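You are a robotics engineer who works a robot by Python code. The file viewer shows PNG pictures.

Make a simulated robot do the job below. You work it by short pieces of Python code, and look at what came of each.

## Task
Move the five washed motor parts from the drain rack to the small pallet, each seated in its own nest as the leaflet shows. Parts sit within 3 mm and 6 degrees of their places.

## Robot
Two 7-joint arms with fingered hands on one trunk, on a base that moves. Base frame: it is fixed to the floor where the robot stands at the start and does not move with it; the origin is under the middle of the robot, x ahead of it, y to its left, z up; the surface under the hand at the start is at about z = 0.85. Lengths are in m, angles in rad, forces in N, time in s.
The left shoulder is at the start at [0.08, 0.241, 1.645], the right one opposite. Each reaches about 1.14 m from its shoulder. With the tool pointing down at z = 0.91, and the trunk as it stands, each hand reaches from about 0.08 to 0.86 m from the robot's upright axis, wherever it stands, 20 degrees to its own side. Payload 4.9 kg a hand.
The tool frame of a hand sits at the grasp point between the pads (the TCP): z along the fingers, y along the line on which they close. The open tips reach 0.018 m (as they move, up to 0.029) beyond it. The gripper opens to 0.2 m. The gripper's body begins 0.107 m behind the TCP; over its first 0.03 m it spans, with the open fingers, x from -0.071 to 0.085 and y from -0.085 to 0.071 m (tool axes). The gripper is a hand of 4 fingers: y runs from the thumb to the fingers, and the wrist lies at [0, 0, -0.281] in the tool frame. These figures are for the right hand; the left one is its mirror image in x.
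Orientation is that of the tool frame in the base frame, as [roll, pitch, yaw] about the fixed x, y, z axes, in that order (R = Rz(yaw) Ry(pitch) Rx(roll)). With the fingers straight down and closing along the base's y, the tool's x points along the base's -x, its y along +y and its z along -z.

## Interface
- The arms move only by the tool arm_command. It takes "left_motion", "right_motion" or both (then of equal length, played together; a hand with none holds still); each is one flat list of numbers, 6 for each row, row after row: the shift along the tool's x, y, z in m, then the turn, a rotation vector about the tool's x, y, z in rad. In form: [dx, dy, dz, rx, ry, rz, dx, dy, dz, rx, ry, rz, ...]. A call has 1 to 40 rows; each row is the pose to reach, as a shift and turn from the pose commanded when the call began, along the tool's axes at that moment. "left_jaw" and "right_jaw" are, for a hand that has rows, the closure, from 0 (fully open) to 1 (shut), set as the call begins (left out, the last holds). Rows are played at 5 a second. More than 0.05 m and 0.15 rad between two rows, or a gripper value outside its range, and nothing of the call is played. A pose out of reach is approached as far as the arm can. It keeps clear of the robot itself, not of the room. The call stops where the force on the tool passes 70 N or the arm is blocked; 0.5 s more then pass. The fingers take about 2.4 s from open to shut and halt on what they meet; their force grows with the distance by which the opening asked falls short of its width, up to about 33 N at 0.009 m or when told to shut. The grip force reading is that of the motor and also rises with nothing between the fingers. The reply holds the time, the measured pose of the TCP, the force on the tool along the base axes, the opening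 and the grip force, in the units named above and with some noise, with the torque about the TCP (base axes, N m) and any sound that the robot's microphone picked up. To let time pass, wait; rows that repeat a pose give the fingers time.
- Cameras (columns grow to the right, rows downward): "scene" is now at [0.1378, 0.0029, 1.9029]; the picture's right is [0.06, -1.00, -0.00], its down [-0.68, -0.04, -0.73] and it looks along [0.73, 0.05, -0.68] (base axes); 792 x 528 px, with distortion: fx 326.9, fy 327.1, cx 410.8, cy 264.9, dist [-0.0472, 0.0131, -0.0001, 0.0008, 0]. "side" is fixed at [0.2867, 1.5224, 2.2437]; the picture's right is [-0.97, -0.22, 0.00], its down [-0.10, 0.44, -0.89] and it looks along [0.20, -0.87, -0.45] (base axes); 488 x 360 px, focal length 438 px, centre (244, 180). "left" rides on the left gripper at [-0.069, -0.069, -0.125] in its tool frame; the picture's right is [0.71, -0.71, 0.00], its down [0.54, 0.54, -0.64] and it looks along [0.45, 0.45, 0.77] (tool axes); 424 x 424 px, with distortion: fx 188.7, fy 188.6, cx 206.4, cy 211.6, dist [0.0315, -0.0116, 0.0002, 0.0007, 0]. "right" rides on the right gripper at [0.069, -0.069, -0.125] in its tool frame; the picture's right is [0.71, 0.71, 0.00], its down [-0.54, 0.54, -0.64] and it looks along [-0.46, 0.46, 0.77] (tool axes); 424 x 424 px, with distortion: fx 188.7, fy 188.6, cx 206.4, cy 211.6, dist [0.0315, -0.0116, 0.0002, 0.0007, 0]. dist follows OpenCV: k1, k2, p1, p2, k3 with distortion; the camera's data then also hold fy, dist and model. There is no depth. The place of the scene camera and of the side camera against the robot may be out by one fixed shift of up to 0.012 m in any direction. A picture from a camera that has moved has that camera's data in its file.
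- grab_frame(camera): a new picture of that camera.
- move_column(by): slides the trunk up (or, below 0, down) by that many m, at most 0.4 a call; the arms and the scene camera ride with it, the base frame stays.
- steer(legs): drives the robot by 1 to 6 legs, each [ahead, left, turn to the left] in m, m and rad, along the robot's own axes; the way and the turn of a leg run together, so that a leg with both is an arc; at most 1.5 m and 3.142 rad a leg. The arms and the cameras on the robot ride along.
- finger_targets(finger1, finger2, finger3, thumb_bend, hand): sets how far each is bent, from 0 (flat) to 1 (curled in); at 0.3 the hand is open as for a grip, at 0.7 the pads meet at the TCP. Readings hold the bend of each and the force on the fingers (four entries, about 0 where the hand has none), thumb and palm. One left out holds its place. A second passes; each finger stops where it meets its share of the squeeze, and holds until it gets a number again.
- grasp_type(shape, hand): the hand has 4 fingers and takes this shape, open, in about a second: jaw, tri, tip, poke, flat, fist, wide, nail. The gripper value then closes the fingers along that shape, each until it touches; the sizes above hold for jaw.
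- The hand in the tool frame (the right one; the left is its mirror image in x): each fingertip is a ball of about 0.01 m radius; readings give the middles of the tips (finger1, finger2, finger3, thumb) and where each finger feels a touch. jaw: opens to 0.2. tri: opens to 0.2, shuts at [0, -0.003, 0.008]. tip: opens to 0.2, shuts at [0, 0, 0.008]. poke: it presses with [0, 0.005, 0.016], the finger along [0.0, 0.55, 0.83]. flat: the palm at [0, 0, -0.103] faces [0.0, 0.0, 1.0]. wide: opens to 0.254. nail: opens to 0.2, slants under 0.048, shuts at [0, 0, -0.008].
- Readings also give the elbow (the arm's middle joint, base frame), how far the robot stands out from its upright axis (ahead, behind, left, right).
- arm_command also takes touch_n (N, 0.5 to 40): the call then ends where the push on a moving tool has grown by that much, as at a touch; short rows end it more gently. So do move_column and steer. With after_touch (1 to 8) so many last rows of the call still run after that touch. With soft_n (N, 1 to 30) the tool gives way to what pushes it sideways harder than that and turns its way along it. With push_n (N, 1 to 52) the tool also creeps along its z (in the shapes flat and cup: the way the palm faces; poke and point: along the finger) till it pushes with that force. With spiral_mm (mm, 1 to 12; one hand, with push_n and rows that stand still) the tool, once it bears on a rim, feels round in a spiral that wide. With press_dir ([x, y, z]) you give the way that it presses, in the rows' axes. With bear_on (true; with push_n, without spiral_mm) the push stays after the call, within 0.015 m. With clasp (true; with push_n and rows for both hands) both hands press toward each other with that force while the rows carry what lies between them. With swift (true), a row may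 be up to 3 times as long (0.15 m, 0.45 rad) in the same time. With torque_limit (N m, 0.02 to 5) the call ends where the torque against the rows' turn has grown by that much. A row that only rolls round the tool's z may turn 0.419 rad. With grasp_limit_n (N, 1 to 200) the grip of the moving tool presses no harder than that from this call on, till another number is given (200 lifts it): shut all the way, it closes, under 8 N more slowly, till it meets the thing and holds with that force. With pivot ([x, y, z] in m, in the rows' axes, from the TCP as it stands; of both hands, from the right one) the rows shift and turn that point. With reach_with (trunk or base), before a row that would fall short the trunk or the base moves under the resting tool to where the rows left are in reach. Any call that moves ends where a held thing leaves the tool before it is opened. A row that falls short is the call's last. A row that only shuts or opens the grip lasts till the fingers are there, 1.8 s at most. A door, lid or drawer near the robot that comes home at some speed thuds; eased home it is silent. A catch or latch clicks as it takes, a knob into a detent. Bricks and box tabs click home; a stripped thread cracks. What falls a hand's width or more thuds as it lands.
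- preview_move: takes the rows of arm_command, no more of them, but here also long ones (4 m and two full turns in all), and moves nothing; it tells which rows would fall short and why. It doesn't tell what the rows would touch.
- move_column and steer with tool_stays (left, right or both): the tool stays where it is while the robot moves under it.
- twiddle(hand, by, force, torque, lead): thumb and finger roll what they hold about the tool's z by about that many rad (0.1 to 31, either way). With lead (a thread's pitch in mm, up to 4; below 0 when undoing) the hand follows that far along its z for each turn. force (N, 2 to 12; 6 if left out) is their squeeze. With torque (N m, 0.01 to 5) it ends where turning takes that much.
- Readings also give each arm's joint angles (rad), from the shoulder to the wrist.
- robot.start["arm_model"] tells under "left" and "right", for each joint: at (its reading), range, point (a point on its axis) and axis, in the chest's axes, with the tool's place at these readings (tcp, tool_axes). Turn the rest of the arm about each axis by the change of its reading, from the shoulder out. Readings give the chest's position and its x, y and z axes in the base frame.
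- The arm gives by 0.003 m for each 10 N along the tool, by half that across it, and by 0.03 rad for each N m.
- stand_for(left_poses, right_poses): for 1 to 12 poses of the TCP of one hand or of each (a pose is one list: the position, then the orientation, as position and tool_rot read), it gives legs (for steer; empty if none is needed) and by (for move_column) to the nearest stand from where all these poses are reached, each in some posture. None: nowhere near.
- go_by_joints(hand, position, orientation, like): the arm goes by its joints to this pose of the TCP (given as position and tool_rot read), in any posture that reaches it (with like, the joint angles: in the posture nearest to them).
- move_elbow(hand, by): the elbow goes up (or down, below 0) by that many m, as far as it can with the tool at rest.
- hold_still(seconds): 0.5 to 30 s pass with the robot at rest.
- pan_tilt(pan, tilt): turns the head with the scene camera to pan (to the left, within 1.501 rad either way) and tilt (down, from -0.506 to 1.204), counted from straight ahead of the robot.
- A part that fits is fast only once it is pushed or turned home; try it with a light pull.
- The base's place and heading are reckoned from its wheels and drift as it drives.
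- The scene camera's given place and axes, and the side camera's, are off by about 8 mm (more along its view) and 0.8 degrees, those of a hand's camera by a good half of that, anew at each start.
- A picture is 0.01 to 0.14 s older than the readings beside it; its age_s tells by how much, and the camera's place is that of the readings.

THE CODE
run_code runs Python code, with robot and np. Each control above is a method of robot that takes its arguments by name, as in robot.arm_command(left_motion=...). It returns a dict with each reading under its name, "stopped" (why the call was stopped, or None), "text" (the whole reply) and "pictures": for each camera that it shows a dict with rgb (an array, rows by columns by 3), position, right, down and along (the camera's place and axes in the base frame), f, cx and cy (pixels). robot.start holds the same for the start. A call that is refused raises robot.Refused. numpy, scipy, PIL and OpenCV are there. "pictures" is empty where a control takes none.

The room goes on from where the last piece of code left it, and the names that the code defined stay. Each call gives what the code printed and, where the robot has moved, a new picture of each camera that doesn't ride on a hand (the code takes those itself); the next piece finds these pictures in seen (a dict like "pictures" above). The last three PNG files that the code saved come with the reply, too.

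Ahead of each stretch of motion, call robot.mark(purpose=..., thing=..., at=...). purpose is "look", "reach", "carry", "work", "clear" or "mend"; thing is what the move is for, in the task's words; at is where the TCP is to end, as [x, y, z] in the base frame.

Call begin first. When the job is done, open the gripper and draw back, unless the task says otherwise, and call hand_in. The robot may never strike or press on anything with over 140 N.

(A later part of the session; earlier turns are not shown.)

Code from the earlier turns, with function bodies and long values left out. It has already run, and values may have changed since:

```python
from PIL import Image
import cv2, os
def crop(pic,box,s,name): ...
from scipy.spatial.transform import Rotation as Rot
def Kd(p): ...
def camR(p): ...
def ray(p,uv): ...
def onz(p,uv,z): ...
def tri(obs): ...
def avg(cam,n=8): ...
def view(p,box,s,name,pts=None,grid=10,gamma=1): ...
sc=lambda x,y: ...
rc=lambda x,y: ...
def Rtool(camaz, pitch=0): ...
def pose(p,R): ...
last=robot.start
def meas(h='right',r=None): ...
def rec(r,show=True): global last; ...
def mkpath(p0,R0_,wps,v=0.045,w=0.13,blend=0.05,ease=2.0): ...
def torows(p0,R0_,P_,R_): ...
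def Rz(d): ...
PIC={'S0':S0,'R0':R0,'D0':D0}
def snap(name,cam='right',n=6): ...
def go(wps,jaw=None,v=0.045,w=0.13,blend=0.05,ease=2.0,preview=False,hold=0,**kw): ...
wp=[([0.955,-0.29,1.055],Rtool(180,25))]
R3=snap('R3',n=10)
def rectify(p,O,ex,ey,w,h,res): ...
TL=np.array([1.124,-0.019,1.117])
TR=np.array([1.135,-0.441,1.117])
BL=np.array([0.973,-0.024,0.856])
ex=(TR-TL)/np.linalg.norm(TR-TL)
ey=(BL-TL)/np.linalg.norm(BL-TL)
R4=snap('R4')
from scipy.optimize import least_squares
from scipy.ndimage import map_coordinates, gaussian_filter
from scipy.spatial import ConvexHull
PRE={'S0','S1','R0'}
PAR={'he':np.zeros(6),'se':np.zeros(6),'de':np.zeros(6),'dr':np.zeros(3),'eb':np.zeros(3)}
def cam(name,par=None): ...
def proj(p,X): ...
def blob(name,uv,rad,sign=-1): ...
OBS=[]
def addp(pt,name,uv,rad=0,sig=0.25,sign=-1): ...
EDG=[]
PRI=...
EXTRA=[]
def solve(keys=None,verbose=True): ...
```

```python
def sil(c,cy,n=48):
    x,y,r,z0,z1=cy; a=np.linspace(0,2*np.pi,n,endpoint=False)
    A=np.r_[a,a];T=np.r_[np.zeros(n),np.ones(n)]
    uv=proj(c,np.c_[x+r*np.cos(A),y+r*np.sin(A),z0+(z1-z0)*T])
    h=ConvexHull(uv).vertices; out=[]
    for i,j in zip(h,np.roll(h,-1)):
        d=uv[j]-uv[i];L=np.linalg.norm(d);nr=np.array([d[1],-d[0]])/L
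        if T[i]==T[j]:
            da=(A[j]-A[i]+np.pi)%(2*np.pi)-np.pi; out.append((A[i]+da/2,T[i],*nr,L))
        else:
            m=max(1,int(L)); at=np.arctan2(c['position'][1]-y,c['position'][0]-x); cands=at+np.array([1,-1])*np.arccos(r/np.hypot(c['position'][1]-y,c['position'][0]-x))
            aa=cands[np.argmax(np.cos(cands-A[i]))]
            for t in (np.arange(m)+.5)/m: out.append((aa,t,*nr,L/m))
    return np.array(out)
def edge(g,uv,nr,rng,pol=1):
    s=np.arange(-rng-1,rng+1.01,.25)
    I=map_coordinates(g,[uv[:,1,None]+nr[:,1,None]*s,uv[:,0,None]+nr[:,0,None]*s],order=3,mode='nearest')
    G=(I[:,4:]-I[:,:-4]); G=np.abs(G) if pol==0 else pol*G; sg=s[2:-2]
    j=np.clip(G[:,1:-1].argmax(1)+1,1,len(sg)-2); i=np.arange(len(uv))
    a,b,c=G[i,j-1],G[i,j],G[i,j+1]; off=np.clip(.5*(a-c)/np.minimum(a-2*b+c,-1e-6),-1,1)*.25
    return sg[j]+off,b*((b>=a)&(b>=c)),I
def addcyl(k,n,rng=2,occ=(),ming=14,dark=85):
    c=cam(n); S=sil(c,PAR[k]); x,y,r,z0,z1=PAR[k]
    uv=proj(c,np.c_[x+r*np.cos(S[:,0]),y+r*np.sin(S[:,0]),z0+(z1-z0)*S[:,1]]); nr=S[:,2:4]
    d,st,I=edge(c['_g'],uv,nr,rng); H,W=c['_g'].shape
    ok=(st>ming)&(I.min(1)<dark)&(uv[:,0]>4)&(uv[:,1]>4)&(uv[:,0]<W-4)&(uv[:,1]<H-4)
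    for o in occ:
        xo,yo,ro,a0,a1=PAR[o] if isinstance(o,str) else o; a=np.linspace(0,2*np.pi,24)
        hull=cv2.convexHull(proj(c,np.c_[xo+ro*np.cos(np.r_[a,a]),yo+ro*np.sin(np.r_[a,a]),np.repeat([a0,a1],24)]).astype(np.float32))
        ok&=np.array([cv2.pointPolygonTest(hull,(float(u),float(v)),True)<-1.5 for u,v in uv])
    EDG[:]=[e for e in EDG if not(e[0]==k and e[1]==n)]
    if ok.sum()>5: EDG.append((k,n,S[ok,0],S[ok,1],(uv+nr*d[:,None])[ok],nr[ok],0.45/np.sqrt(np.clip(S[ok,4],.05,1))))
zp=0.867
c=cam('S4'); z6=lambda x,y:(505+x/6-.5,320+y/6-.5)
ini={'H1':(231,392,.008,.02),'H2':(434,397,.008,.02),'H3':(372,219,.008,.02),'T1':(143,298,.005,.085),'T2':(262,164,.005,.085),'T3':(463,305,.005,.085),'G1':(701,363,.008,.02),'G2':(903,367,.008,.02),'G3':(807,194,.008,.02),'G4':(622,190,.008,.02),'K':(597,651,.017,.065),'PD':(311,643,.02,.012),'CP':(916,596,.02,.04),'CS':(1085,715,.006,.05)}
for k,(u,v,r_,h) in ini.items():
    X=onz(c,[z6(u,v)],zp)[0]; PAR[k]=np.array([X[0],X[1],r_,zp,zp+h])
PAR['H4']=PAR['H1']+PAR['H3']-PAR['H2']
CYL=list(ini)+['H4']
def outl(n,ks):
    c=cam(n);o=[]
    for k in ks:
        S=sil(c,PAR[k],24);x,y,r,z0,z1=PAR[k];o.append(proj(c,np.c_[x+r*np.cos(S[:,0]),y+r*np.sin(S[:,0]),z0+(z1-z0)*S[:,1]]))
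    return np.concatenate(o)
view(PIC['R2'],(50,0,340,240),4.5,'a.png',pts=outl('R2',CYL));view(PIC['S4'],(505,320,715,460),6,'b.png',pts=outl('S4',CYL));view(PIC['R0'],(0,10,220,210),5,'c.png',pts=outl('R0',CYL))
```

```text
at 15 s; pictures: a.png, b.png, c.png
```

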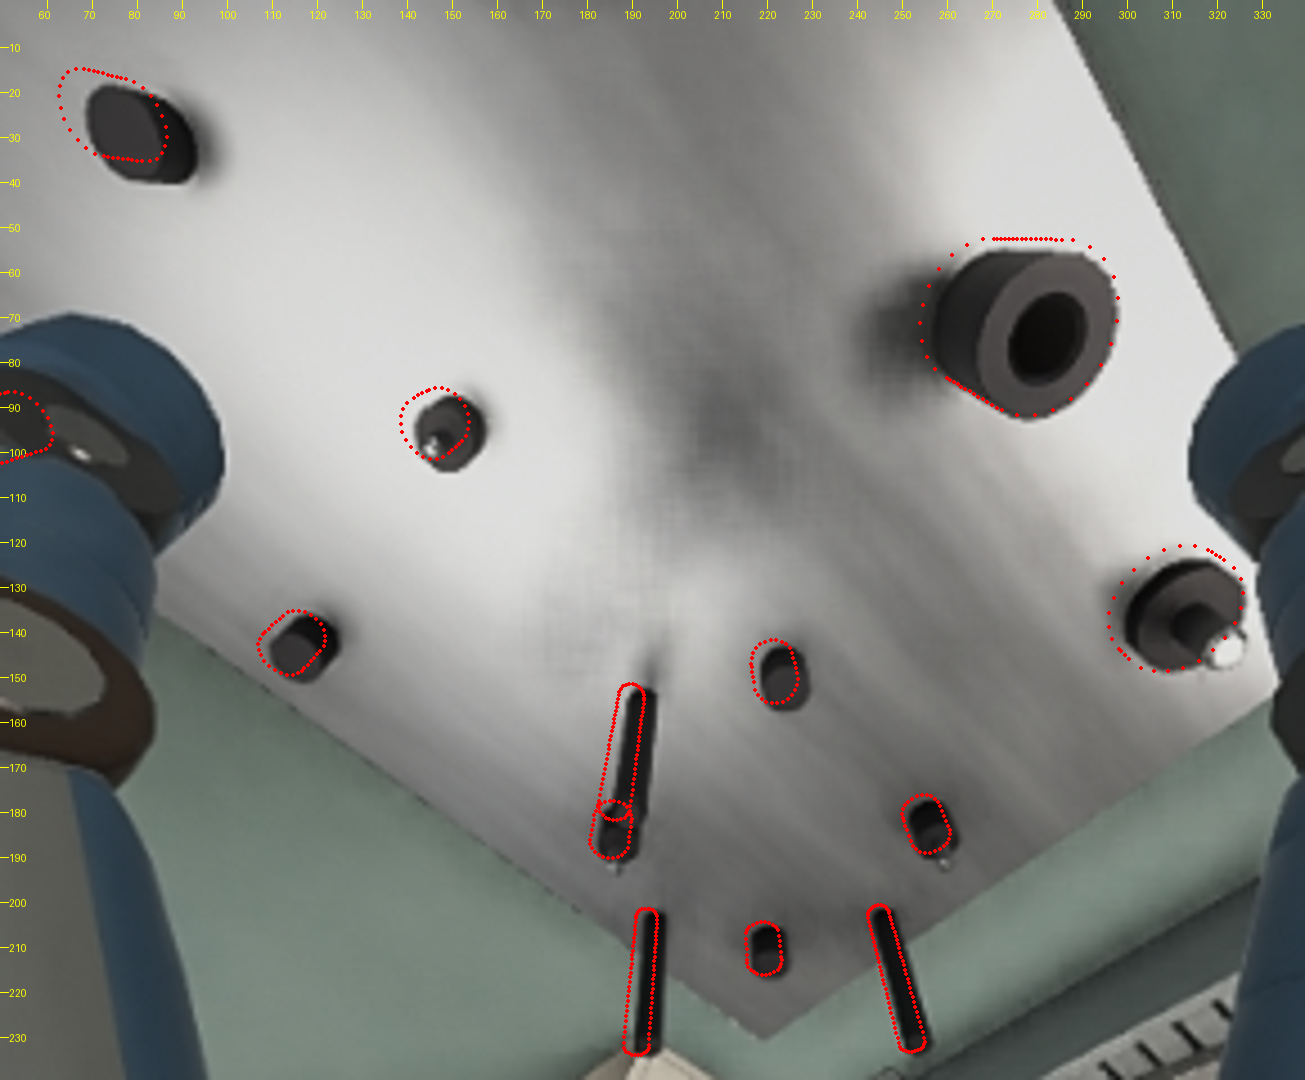

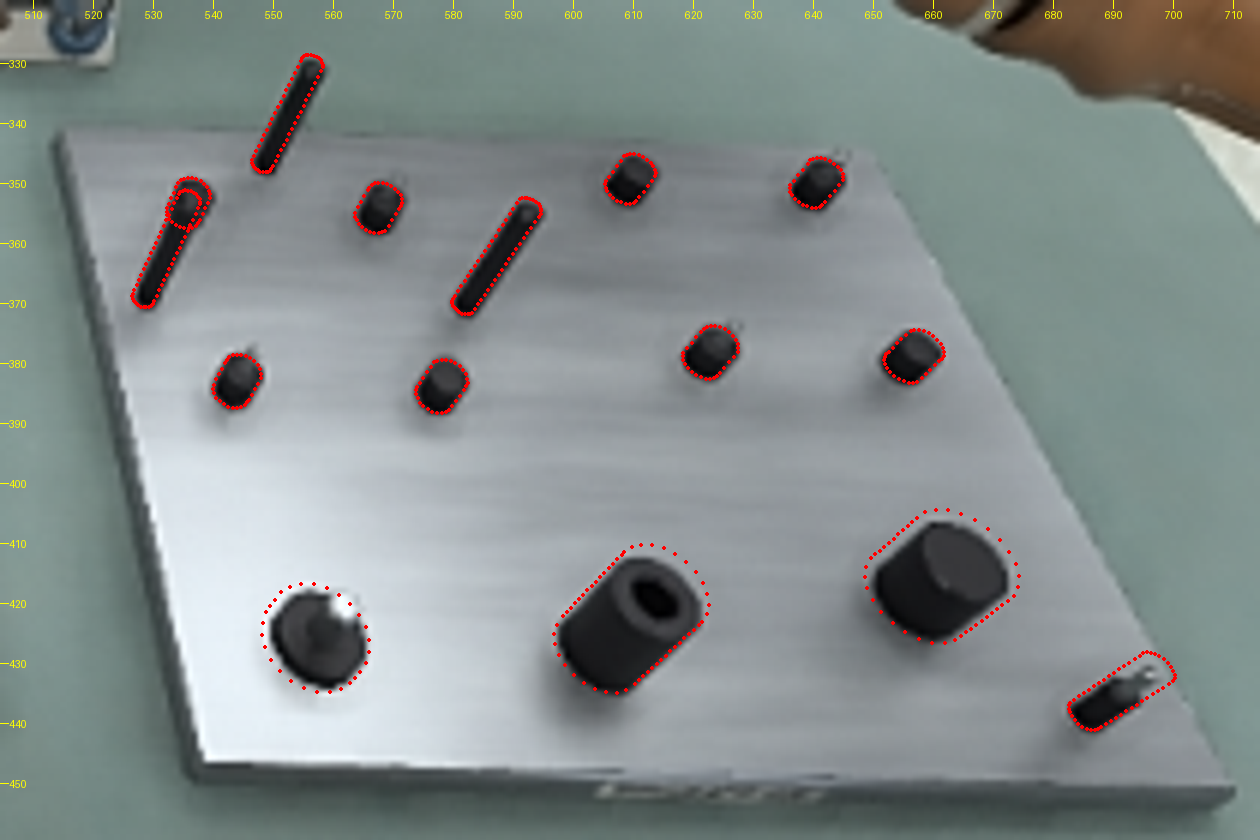

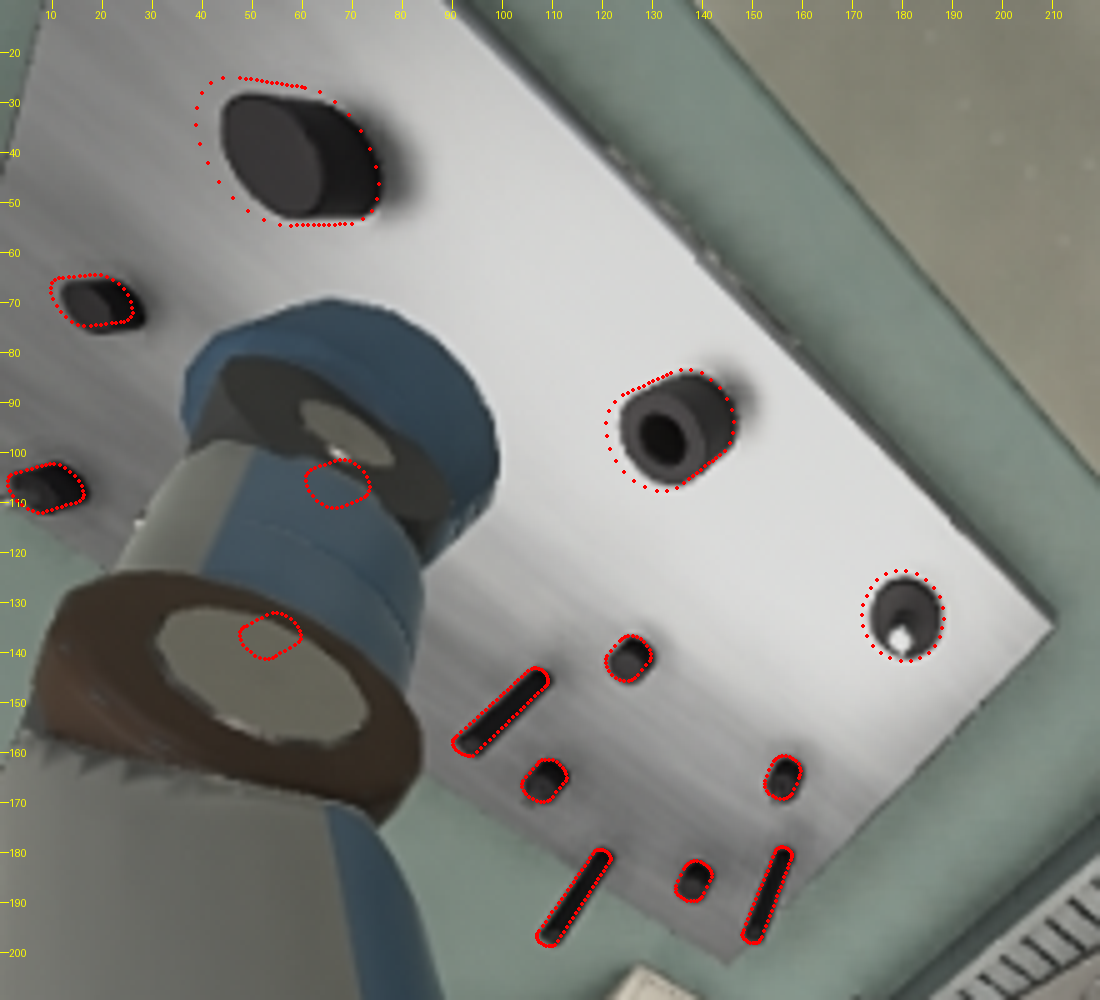

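```python
import time
PAR['CS'][4]=zp+.038; PAR['CP'][2]=.018;PAR['PD'][2]=.0175;PAR['K'][2]=.016
# coarse pull with post centres
def mid(par,k): x,y,r,z0,z1=par[k]; return [x,y,(z0+z1)/2]
co=[('G2','R2',(80.7,29.3)),('G1','R2',(149.3,95.7)),('G4','R2',(117,143.3)),('H2','R2',(223.7,150.2)),('H4','R2',(220.3,211)),('H1','R2',(256.7,183.8)),('G2','R1',(128.7,36.7)),('G3','R1',(106,80.3)),('G1','R1',(168.5,80)),('G4','R1',(144,115)),('H2','R1',(218.5,120)),('K','R1',(251,64))]
VIS={'S4':CYL,'S1':['H1','H2','T1','T2','G1','G2','G4','K','PD','CS'],'R0':['CP','G2','K','PD','H1','H2','H3','H4','T1','T2','T3'],'R1':['G1','G2','G3','G4','K','PD','H1','H2','H3','H4','T1','T2','T3'],'R2':['G1','G2','G4','K','PD','H1','H2','H3','H4','T1','T2','T3'],'S2':['H1','H2','H3','T1','T2','T3','G1','G4','K','PD','CP','CS']}
PAR['zp']=np.array([zp])
def fl(par): return np.array([(par[k][3]-par['zp'][0])/.0002 for k in CYL])
def same(par):
    g=['H1','H2','H3','H4'];f=['G1','G2','G3','G4'];t=['T1','T2','T3'];o=[]
    for grp in (g,f,t):
        for k in grp[1:]: o+= [(par[k][2]-par[grp[0]][2])/.0001,(par[k][4]-par[grp[0]][4])/.0002]
    return np.array(o)
coarse=lambda par: np.concatenate([(proj(cam(n,par),mid(par,k))[0]-uv)/.4 for k,n,uv in co])
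EXTRA[:]=[fl,same,coarse]
def occs(k,n):
    o=[q for q in CYL if q!=k and np.linalg.norm(PAR[q][:2]-PAR[k][:2])<.08]
    if k=='PD': o.append((PAR[k][0],PAR[k][1],.0065,zp,zp+.05))
    if k in('H1','H3','G1','G3','CS'): o.append((PAR[k][0],PAR[k][1],.002,PAR[k][4]+.002,PAR[k][4]+.014))
    return o
t0=time.time()
for k in CYL: addcyl(k,'S4',2,occs(k,'S4'))
solve(verbose=False); EXTRA[:]=[fl,same]
for rng in (3,1.5,1):
    for n,ks in VIS.items():
        for k in ks: addcyl(k,n,rng,occs(k,n))
    solve(verbose=rng==1)
print(time.time()-t0)
view(PIC['R2'],(50,0,340,240),4.5,'a.png',pts=outl('R2',CYL));view(PIC['R1'],(90,0,320,200),5,'c.png',pts=outl('R1',CYL))
```

```text
rms 0.27083060085637617 4286
he [ 0.0018 -0.0048 -0.0037 -0.01    0.0057  0.0043] +- [2.  1.9 1.8 0.4 1.9 2.3]
se [-0.0057  0.008   0.0059  0.0097  0.0036  0.0085] +- [2.7 2.3 1.7 0.6 2.2 2. ]
de [ 0.  0.  0. -0.  0.  0.] +- [10. 10. 10. 12. 12. 12.]
dr [-0.0022  0.0032  0.0024] +- [0.5 0.6 0.4]
eb [-0.1057 -0.0961  0.    ] +- [ 51.6  37.1 300. ]
L1 [0.634  0.0189 0.9998] +- [1.1 1.8 3.3]
L2 [ 0.6792 -0.0627  0.9986] +- [1.  1.7 3. ]
L3 [ 0.761  -0.0183  0.9991] +- [1.7 1.5 3.4]
L4 [0.7183 0.0641 0.9952] +- [3.  1.8 5.3]
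F1 [ 0.8062 -0.1476  0.8989] +- [0.7 1.4 2.7]
F2 [ 0.7936 -0.2402  0.8981] +- [0.6 1.4 2.7]
F3 [ 0.701  -0.2267  0.8976] +- [0.7 1.7 2.7]
F4 [ 0.7138 -0.1345  0.8983] +- [0.8 1.6 2.8]
E1 [0.8173 0.0563 0.9321] +- [3.4 1.5 5.3]
E2 [ 0.8444 -0.0325  0.9335] +- [2.1 1.3 3.7]
Pnl [ 0.6294 -0.4049  0.8658] +- [1.2 2.2 3.7]
Pfl [ 0.9355 -0.402   0.868 ] +- [1.3 1.7 3.1]
LBR [ 0.9891 -0.4392  0.8525] +- [2.  1.7 3.8]
LTR [ 1.1369 -0.439   1.1144] +- [1.9 1.3 2.6]
H1 [ 0.7914 -0.4537  0.0089  0.8689  0.8881] +- [0.9 1.4 0.1 2.6 2.6]
H2 [ 0.7923 -0.5474  0.0089  0.8688  0.8881] +- [1.1 1.5 0.1 2.6 2.6]
H3 [ 0.8862 -0.5464  0.0089  0.8688  0.8881] +- [1.1 1.2 0.1 2.6 2.6]
T1 [ 0.8379 -0.4239  0.0058  0.8689  0.9519] +- [0.8 1.3 0.1 2.6 2.6]
T2 [ 0.9151 -0.4994  0.0058  0.8689  0.9519] +- [0.9 1.1 0.1 2.6 2.6]
T3 [ 0.8396 -0.5766  0.0058  0.8688  0.9518] +- [1.1 1.3 0.1 2.6 2.6]
G1 [ 0.8137 -0.6791  0.0089  0.8688  0.888 ] +- [1.4 1.5 0.1 2.6 2.6]
G2 [ 0.8145 -0.772   0.0089  0.8687  0.888 ] +- [1.7 1.5 0.1 2.6 2.6]
G3 [ 0.9082 -0.7717  0.0089  0.8688  0.888 ] +- [1.7 1.3 0.1 2.6 2.6]
G4 [ 0.9074 -0.6781  0.0089  0.8687  0.8881] +- [1.4 1.2 0.1 2.6 2.6]
K [ 0.6791 -0.5823  0.0169  0.8685  0.9226] +- [1.2 1.8 0.1 2.6 2.6]
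PD [ 0.6777 -0.4618  0.018   0.8688  0.8803] +- [0.9 1.8 0.1 2.6 2.7]
CP [ 0.7052 -0.7263  0.0171  0.8689  0.908 ] +- [1.6 1.8 0.1 2.6 2.6]
CS [ 0.6592 -0.7741  0.0059  0.8688  0.8963] +- [1.7 2.  0.2 2.6 3.3]
H4 [ 0.8855 -0.4524  0.0089  0.8689  0.8881] +- [0.8 1.2 0.2 2.6 2.6]
zp [0.8688] +- [2.6]
68.48688244819641
at 15 s; pictures: a.png, c.png
```

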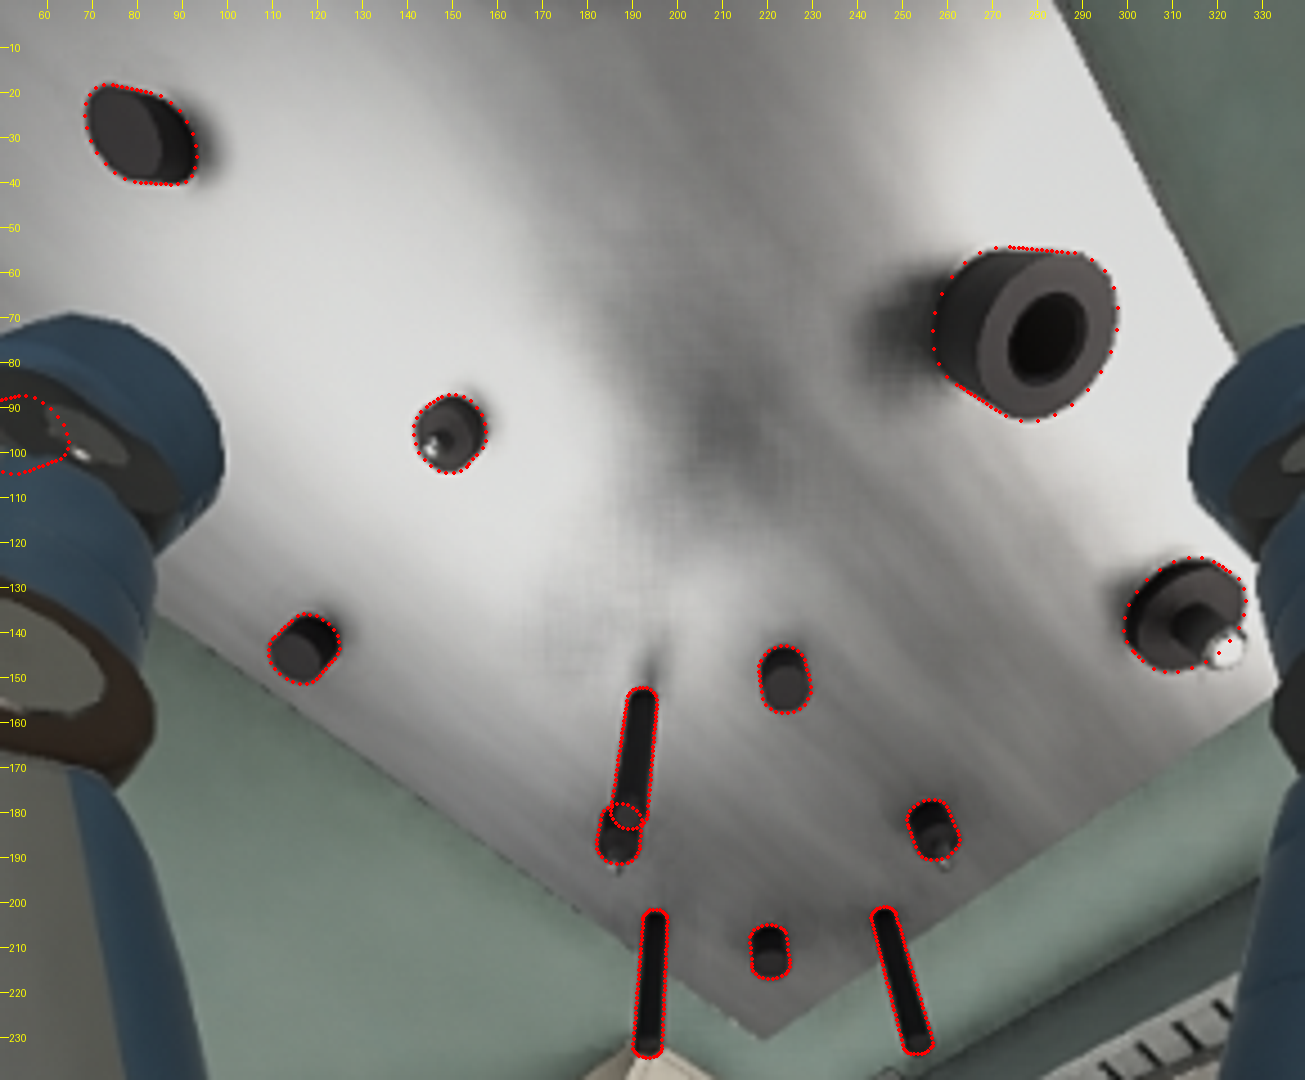

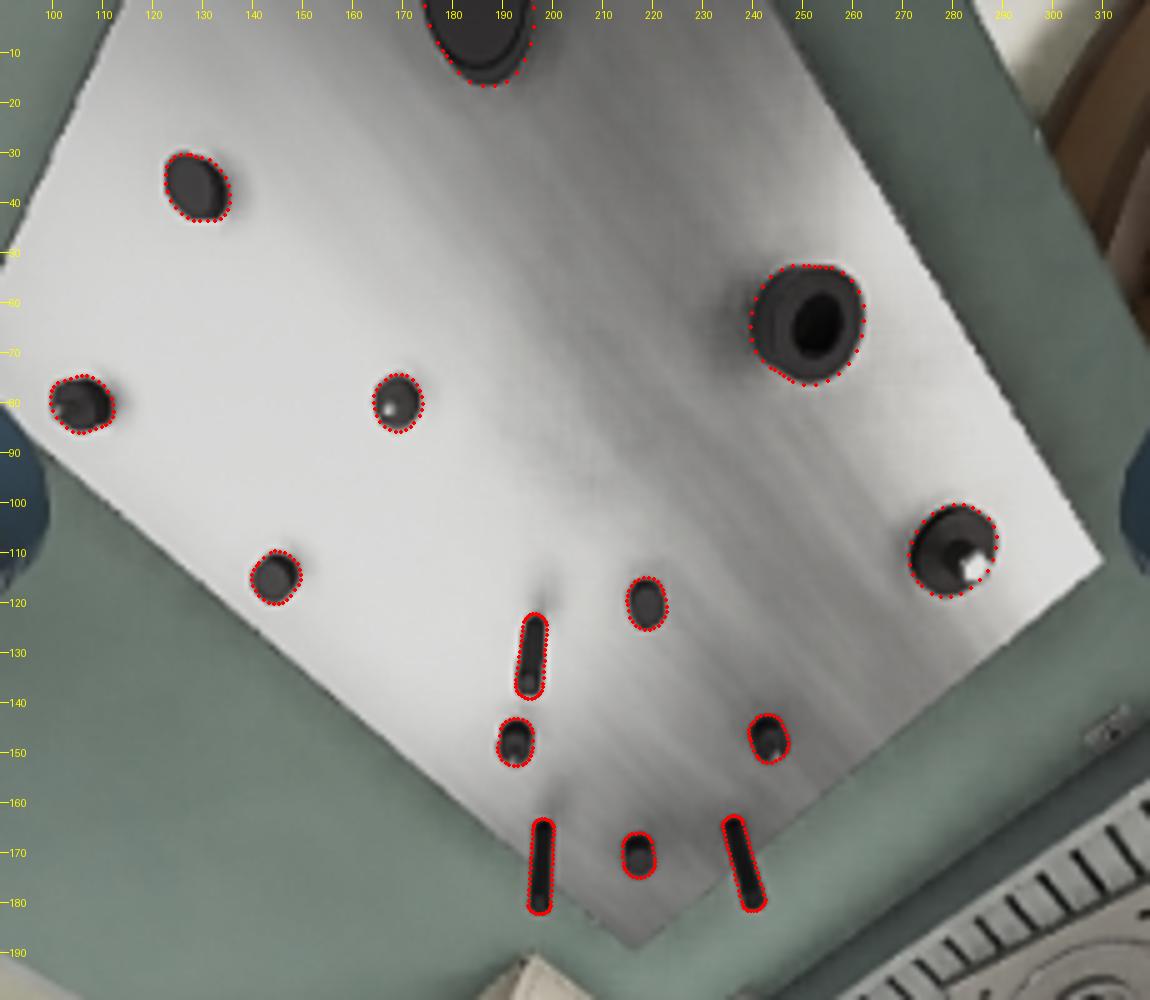

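```python
def sq(par,ks,R_):
    P_=np.array([par[k] for k in ks]);c=P_.mean(0);d=P_-c
    o=list(d[:,2]/.0002)+list((np.linalg.norm(d[:,:2],axis=1)-R_)/.00015)+list((d[0]+d[2])[:2]/.0001)+[d[0,:2]@d[1,:2]/R_/.0001]
    return np.array(o)
def Rb(par): return (np.linalg.norm(par['H1'][:2]-par['H3'][:2])+np.linalg.norm(par['H2'][:2]-par['H4'][:2]))/4
sqs=lambda par: np.r_[sq(par,['L1','L2','L3','L4'],Rb(par)),sq(par,['F1','F2','F3','F4'],Rb(par))]
EXTRA[:]=[fl,same,sqs]
SD=solve(verbose=False)
for k in ['he','se','L1','L2','L3','L4','F1','F2','F3','F4','H1','H2','H3','H4','zp']: print(k,PAR[k],(SD[k]*1000).round(1))
def sqpose(P_):
    P_=np.array(P_);c=P_.mean(0);d=P_-c; a=np.angle(((d[:,0]+1j*d[:,1])**4).sum())/4; return c,np.degrees(a),np.linalg.norm(d[:,:2],axis=1).mean()
HC,HA,_=sqpose([PAR[k] for k in ['L1','L2','L3','L4']]);print('housing',HC,HA,_)
print('nest',sqpose([PAR[k][[0,1,4]] for k in ['H1','H2','H3','H4']]))
s7=lambda x,y:(315+x/7-.5,315+y/7-.5)
for a,b in [((707,337),(259,651)),((760,279),(199,682)),((835,381),(146,546))]:
    X,e=tri([(cam('R4'),rc(*a)),(cam('S3'),s7(*b))]);print(X,np.linalg.norm((X-HC)[:2]),e)
def circ(c,r,z,n=90): a=np.linspace(0,2*np.pi,n); return np.c_[c[0]+r*np.cos(a),c[1]+r*np.sin(a),np.full(n,z)]
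pts=np.r_[circ(HC,.054,HC[2]),circ(HC,.066,HC[2]-.012)]
view(PIC['R4'],(140,70,295,220),8,'a.png',pts=proj(cam('R4'),pts));view(PIC['S3'],(325,352,410,440),12,'b.png',pts=proj(cam('S3'),pts));view(PIC['R0'],(245,205,325,285),12,'c.png',pts=proj(cam('R0'),pts),gamma=.7)
```

```text
he [ 0.0017 -0.0051 -0.0037 -0.0099  0.0058  0.004 ] [2.  1.9 1.8 0.4 1.9 2.3]
se [-0.0053  0.0083  0.0056  0.0097  0.0033  0.0083] [2.7 2.3 1.7 0.6 2.2 2. ]
L1 [0.6342 0.0189 0.9975] [1.1 1.8 2.7]
L2 [ 0.6793 -0.0633  0.9975] [0.9 1.7 2.7]
L3 [ 0.7616 -0.0184  0.9975] [0.9 1.4 2.7]
L4 [0.7166 0.0638 0.9975] [1.1 1.6 2.7]
F1 [ 0.8065 -0.1476  0.8979] [0.6 1.3 2.7]
F2 [ 0.7934 -0.2404  0.8978] [0.5 1.4 2.7]
F3 [ 0.7005 -0.2273  0.8978] [0.6 1.6 2.7]
F4 [ 0.7136 -0.1345  0.8978] [0.7 1.6 2.7]
H1 [ 0.7913 -0.454   0.0089  0.8687  0.888 ] [0.8 1.4 0.1 2.6 2.6]
H2 [ 0.7922 -0.5476  0.0089  0.8686  0.8879] [1.1 1.4 0.1 2.6 2.6]
H3 [ 0.886  -0.5466  0.0089  0.8687  0.888 ] [1.  1.2 0.1 2.6 2.6]
H4 [ 0.8852 -0.4527  0.0089  0.8688  0.888 ] [0.8 1.2 0.2 2.6 2.6]
zp [0.8687] [2.6]
housing [0.6979 0.0002 0.9975] -16.338799528149906 0.06629248519312379
nest (array([ 0.8386, -0.5002,  0.888 ]), np.float64(-44.38168537029056), np.float64(0.06631376021129529))
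[0.6526 0.0375 0.9822] 0.0586648989224095 [array([ 0.6   , -0.8495]), array([ 0.3767, -0.2651])]
[0.641  0.0566 0.9811] 0.08009650338623696 [array([-0.5641,  0.3967]), array([-0.2763,  0.0623])]
[0.6656 0.0709 1.0229] 0.07766578232718818 [array([ 1.0378, -0.2621]), array([0.4072, 0.0438])]
at 15 s; pictures: a.png, b.png, c.png
```

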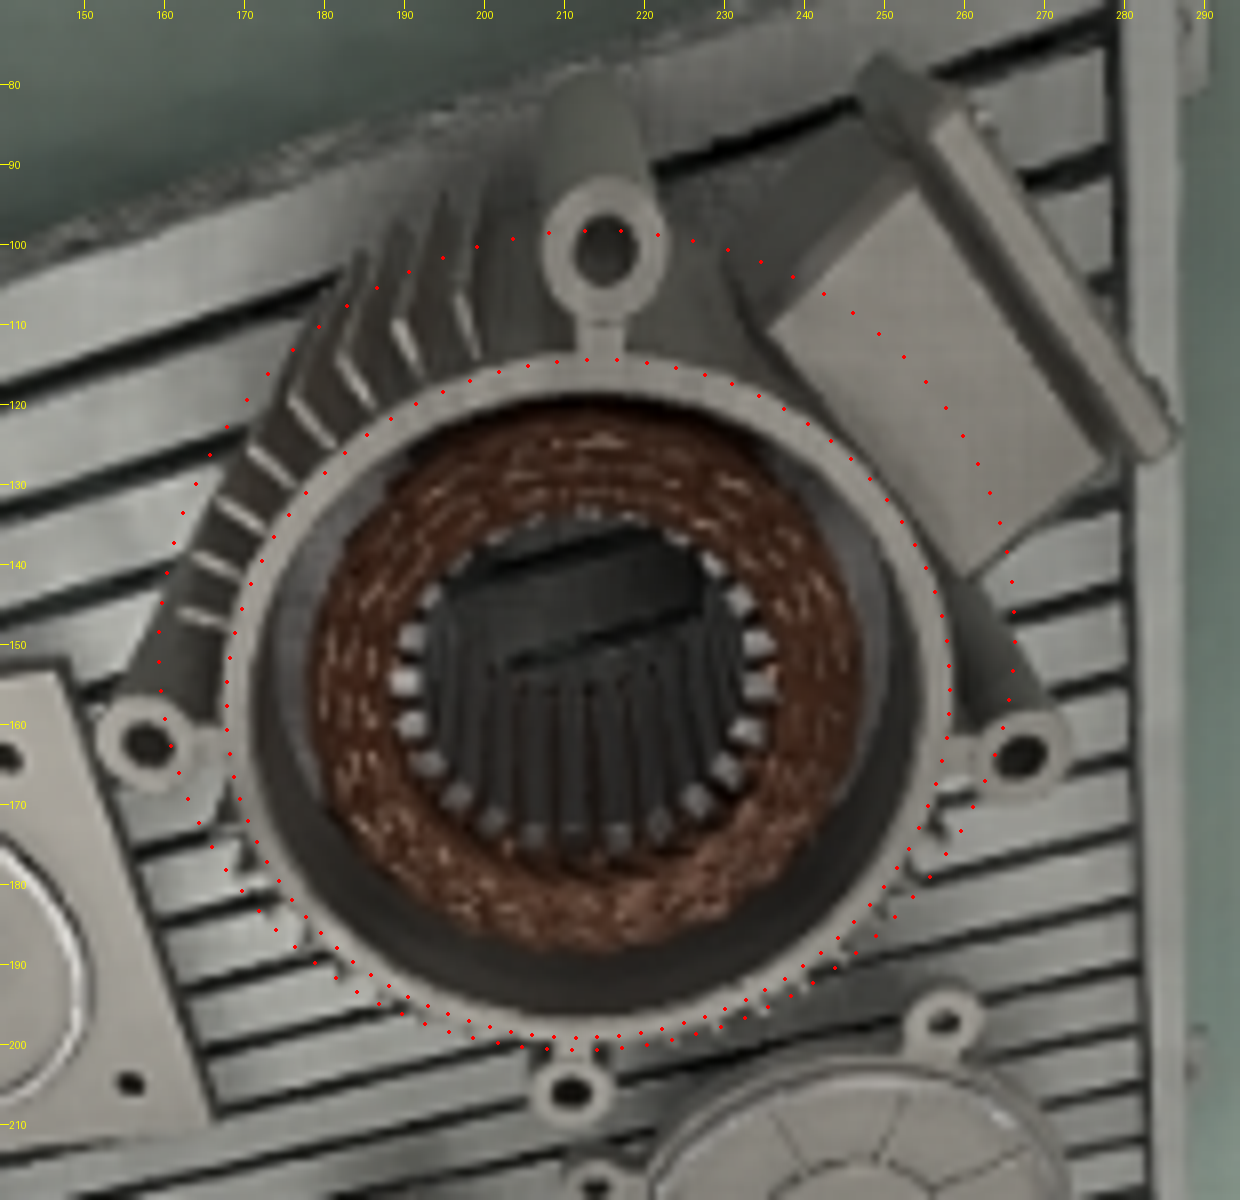

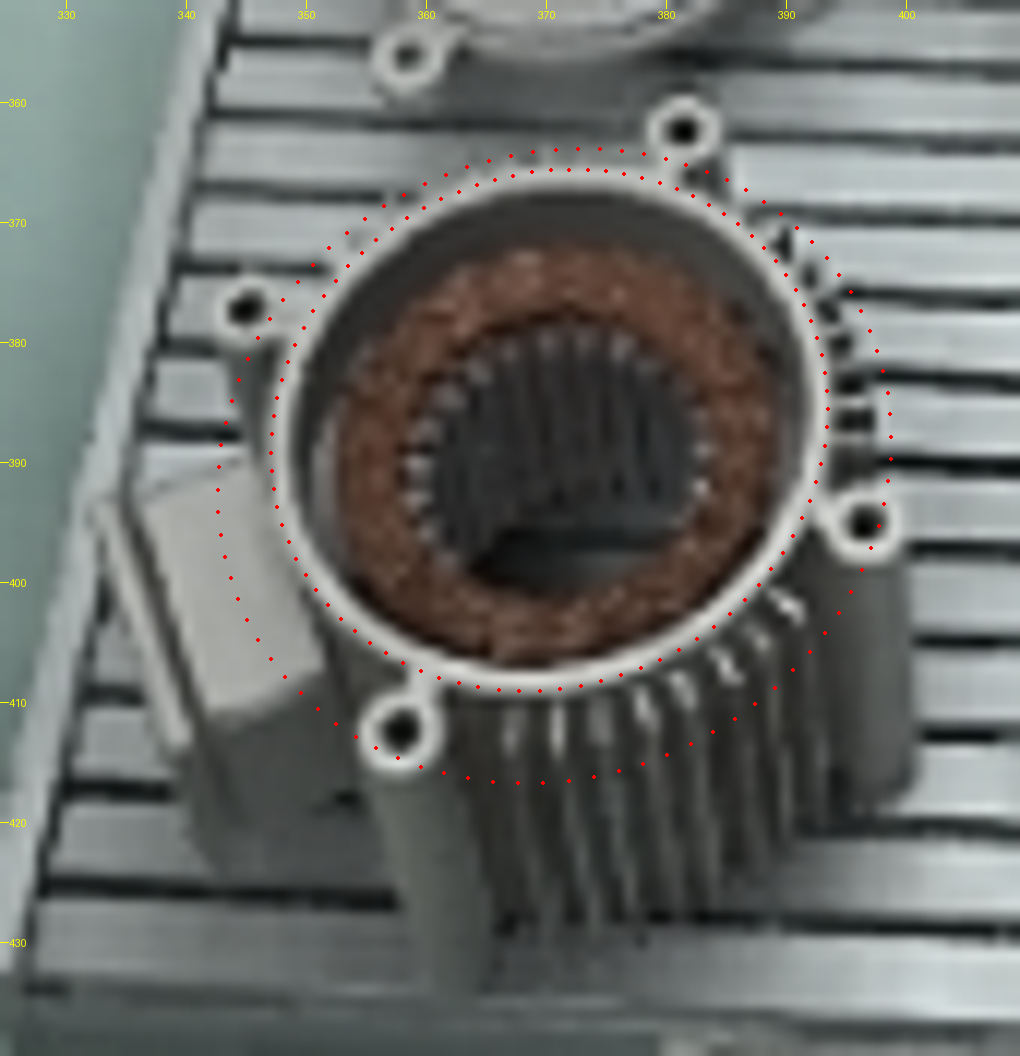

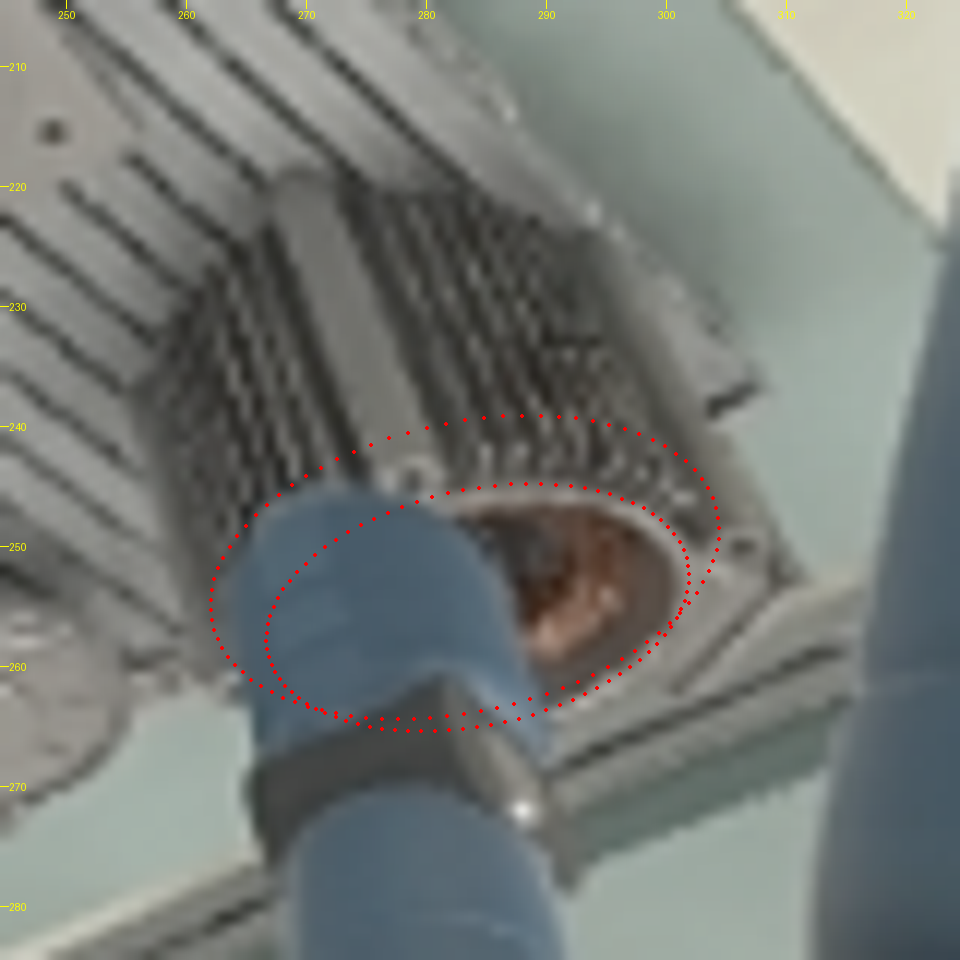

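```python
# nominal camera mount from readings
Ms=[]
for n in ['R1','R2','R3','R4']:
    p=PIC[n];tp,tR=p['tool']; Ms.append((tR.T@(p['position']-tp),tR.T@camR(p))); print(n,Ms[-1][0],Rot.from_matrix(Ms[-1][1]).as_rotvec())
Mt=np.mean([m[0] for m in Ms],0);MR=Rot.from_matrix([m[1] for m in Ms]).mean().as_matrix()
def toolof(n):
    p=PIC[n];R=camR(p)@MR.T; return p['position']-R@Mt,R
def camtool(n):
    c=dict(cam(n));tp,tR=toolof(n);R=tR.T@c['_R'];c.update(position=tR.T@(c['position']-tp),_R=R,right=R[:,0],down=R[:,1],along=R[:,2]);return c
ct=camtool('R4');print(ct['position'])
for uv in [(68.7,96.7),(52,144.3),(344,97.3),(364.5,145.3)]:
    v=ray(ct,uv)[0]
    for h in (0.012,):
        if uv[0]<200: t=(h-ct['position'][0])/v[0]
        else: t=(-h-ct['position'][1])/v[1]
        print(uv,ct['position']+t*v)
print(proj(ct,[[.11,0,.008],[0,.11,.008],[-.11,0,.008],[0,-.11,.008]]))
view(PIC['R4'],(0,50,424,320),3,'a.png',pts=proj(ct,[[.11,0,.008],[0,.11,.008],[-.11,0,.008],[0,-.11,.008]]),grid=20)
view(snap('D2','side'),(180,170,300,300),8,'b.png')
```

```text
R1 [ 0.0706 -0.0713 -0.1253] [-0.6601 -0.2769  0.7534]
R2 [ 0.069  -0.0696 -0.1251] [-0.6609 -0.2754  0.7535]
R3 [ 0.0681 -0.0711 -0.1266] [-0.6612 -0.2721  0.7515]
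R4 [ 0.0693 -0.0706 -0.1244] [-0.6635 -0.2731  0.7515]
[ 0.0749 -0.0739 -0.125 ]
(68.7, 96.7) [ 0.012  -0.1095 -0.0117]
(52, 144.3) [ 0.012  -0.0959 -0.0503]
(344, 97.3) [ 0.1101 -0.012  -0.0165]
(364.5, 145.3) [ 0.0973 -0.012  -0.0546]
[[329.0592 105.474 ]
 [271.883  256.5023]
 [137.7307 257.1687]
 [ 77.8537 105.8161]]
at 15 s; pictures: a.png, b.png
```

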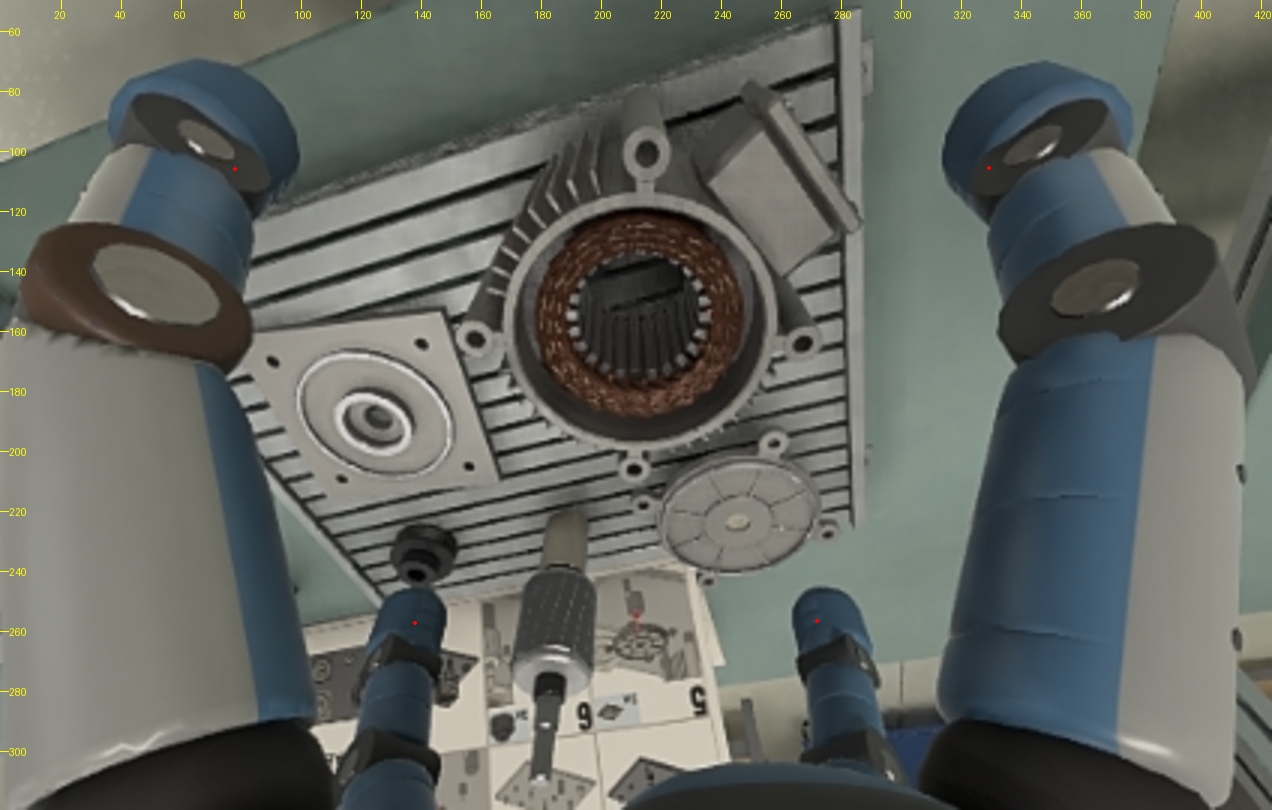

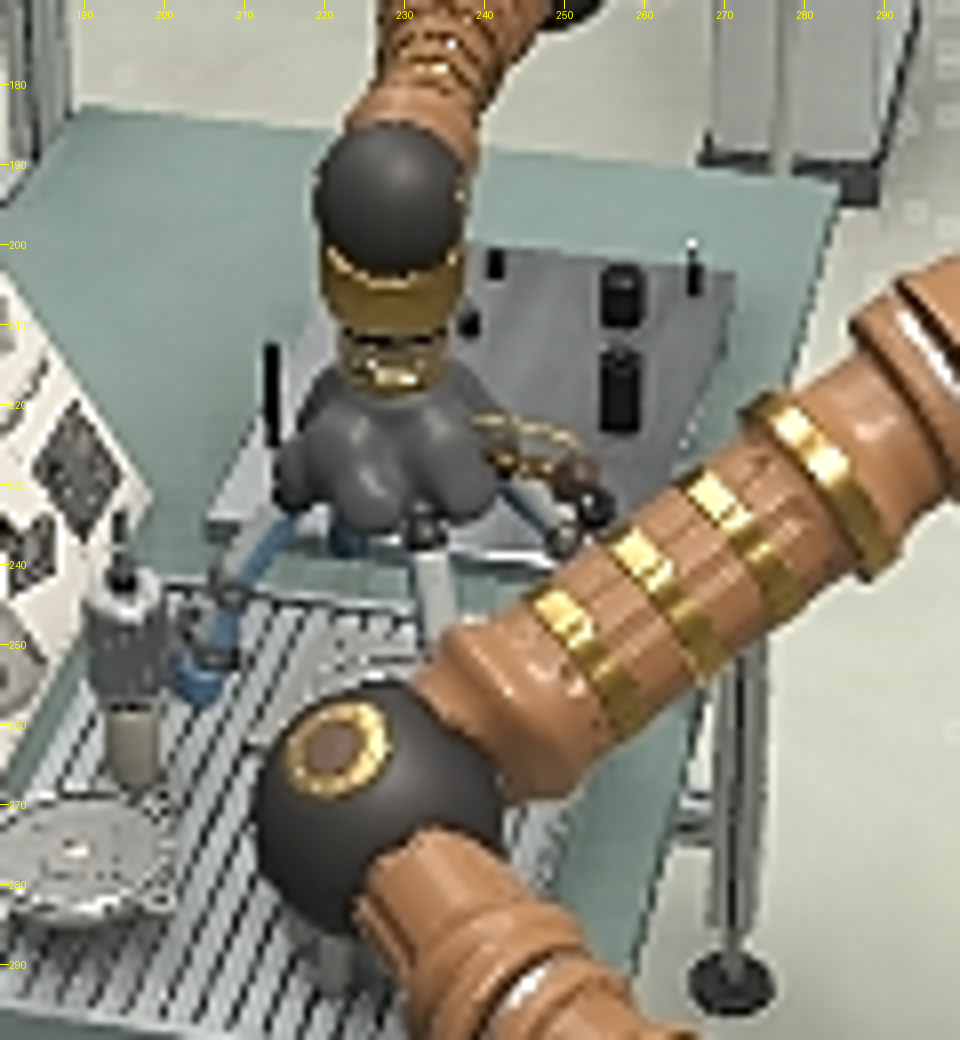

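```python
s_,c_=np.sin(np.radians(40)),np.cos(np.radians(40));q=np.sqrt(.5)
Mt=np.array([.0694,-.0694,-.125]);MR=np.array([[q,q,0],[-c_*q,c_*q,-s_],[-s_*q,s_*q,c_]]).T
PAIRS=[]
def meas(h='right',r=None):
    if h!='right': r=r or last; return np.array(r[h+'_position']),Rot.from_euler('xyz',r[h+'_tool_rot']).as_matrix()
    p=robot.grab_frame(camera='right')['pictures']['right'];R=camR(p)@MR.T; t=p['position']-R@Mt
    Rr=Rot.from_euler('xyz',last['right_tool_rot']).as_matrix()
    if not PAIRS or PAIRS[-1][0]!=last['t']: PAIRS.append((last['t'],np.r_[R.T@(np.array(last['right_position'])-t),Rot.from_matrix(R.T@Rr).as_rotvec()]))
    return t,R
def azof(R): d=R@Mt-R[:,2]*Mt[2]; return np.degrees(np.arctan2(d[1],d[0]))%360
def st():
    p,R=meas(); print('tool',p,'camaz %.2f'%azof(R),'zaxis',R[:,2]); return p,R
st()
azH=HA+180+45
robot.mark(purpose='reach',thing='stator housing',at=[HC[0],HC[1],0.987])
go([([HC[0],HC[1],1.035],Rtool(azH)),([HC[0],HC[1],0.987],None)],jaw=0.08,v=0.025,blend=0.02)
st();R5=snap('R5'); print(last['right_fingertips'])
ct=camtool('R5')
view(R5,(0,0,424,330),3,'a.png',pts=np.r_[proj(ct,last['right_fingertips']),proj(cam('R5'),[PAR[k] for k in ['L1','L2','L3','L4']]),proj(cam('R5'),circ(HC,.054,HC[2]))],grid=20)
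```

```text
tool [ 0.6944 -0.0099  1.0847] camaz 164.54 zaxis [ 0.0027 -0.0058 -1.    ]
t 17.8 stop None | p [0.6984, 0.0025, 0.9884] rot [3.141, -0.005, 2.855] F [-0.1, -0.2, -0.1] M [0.01, -0.03, -0.02] w 0.1822 g 0.1 ff [0.1, 0.1, 0.0, 0.0, 0.0, 0.1]
   >> right joints allow a turn about the tool's z of: [2.967, -3.491]
tool [0.6986 0.001  0.9878] camaz 208.62 zaxis [-0.0045  0.0022 -1.    ]
[[0.1006, -0.0001, 0.0079], [0.0004, 0.1009, 0.008], [-0.101, -0.0001, 0.0087], [0.001, -0.102, 0.0079]]
at 18 s; pictures: scene, side, a.png
```

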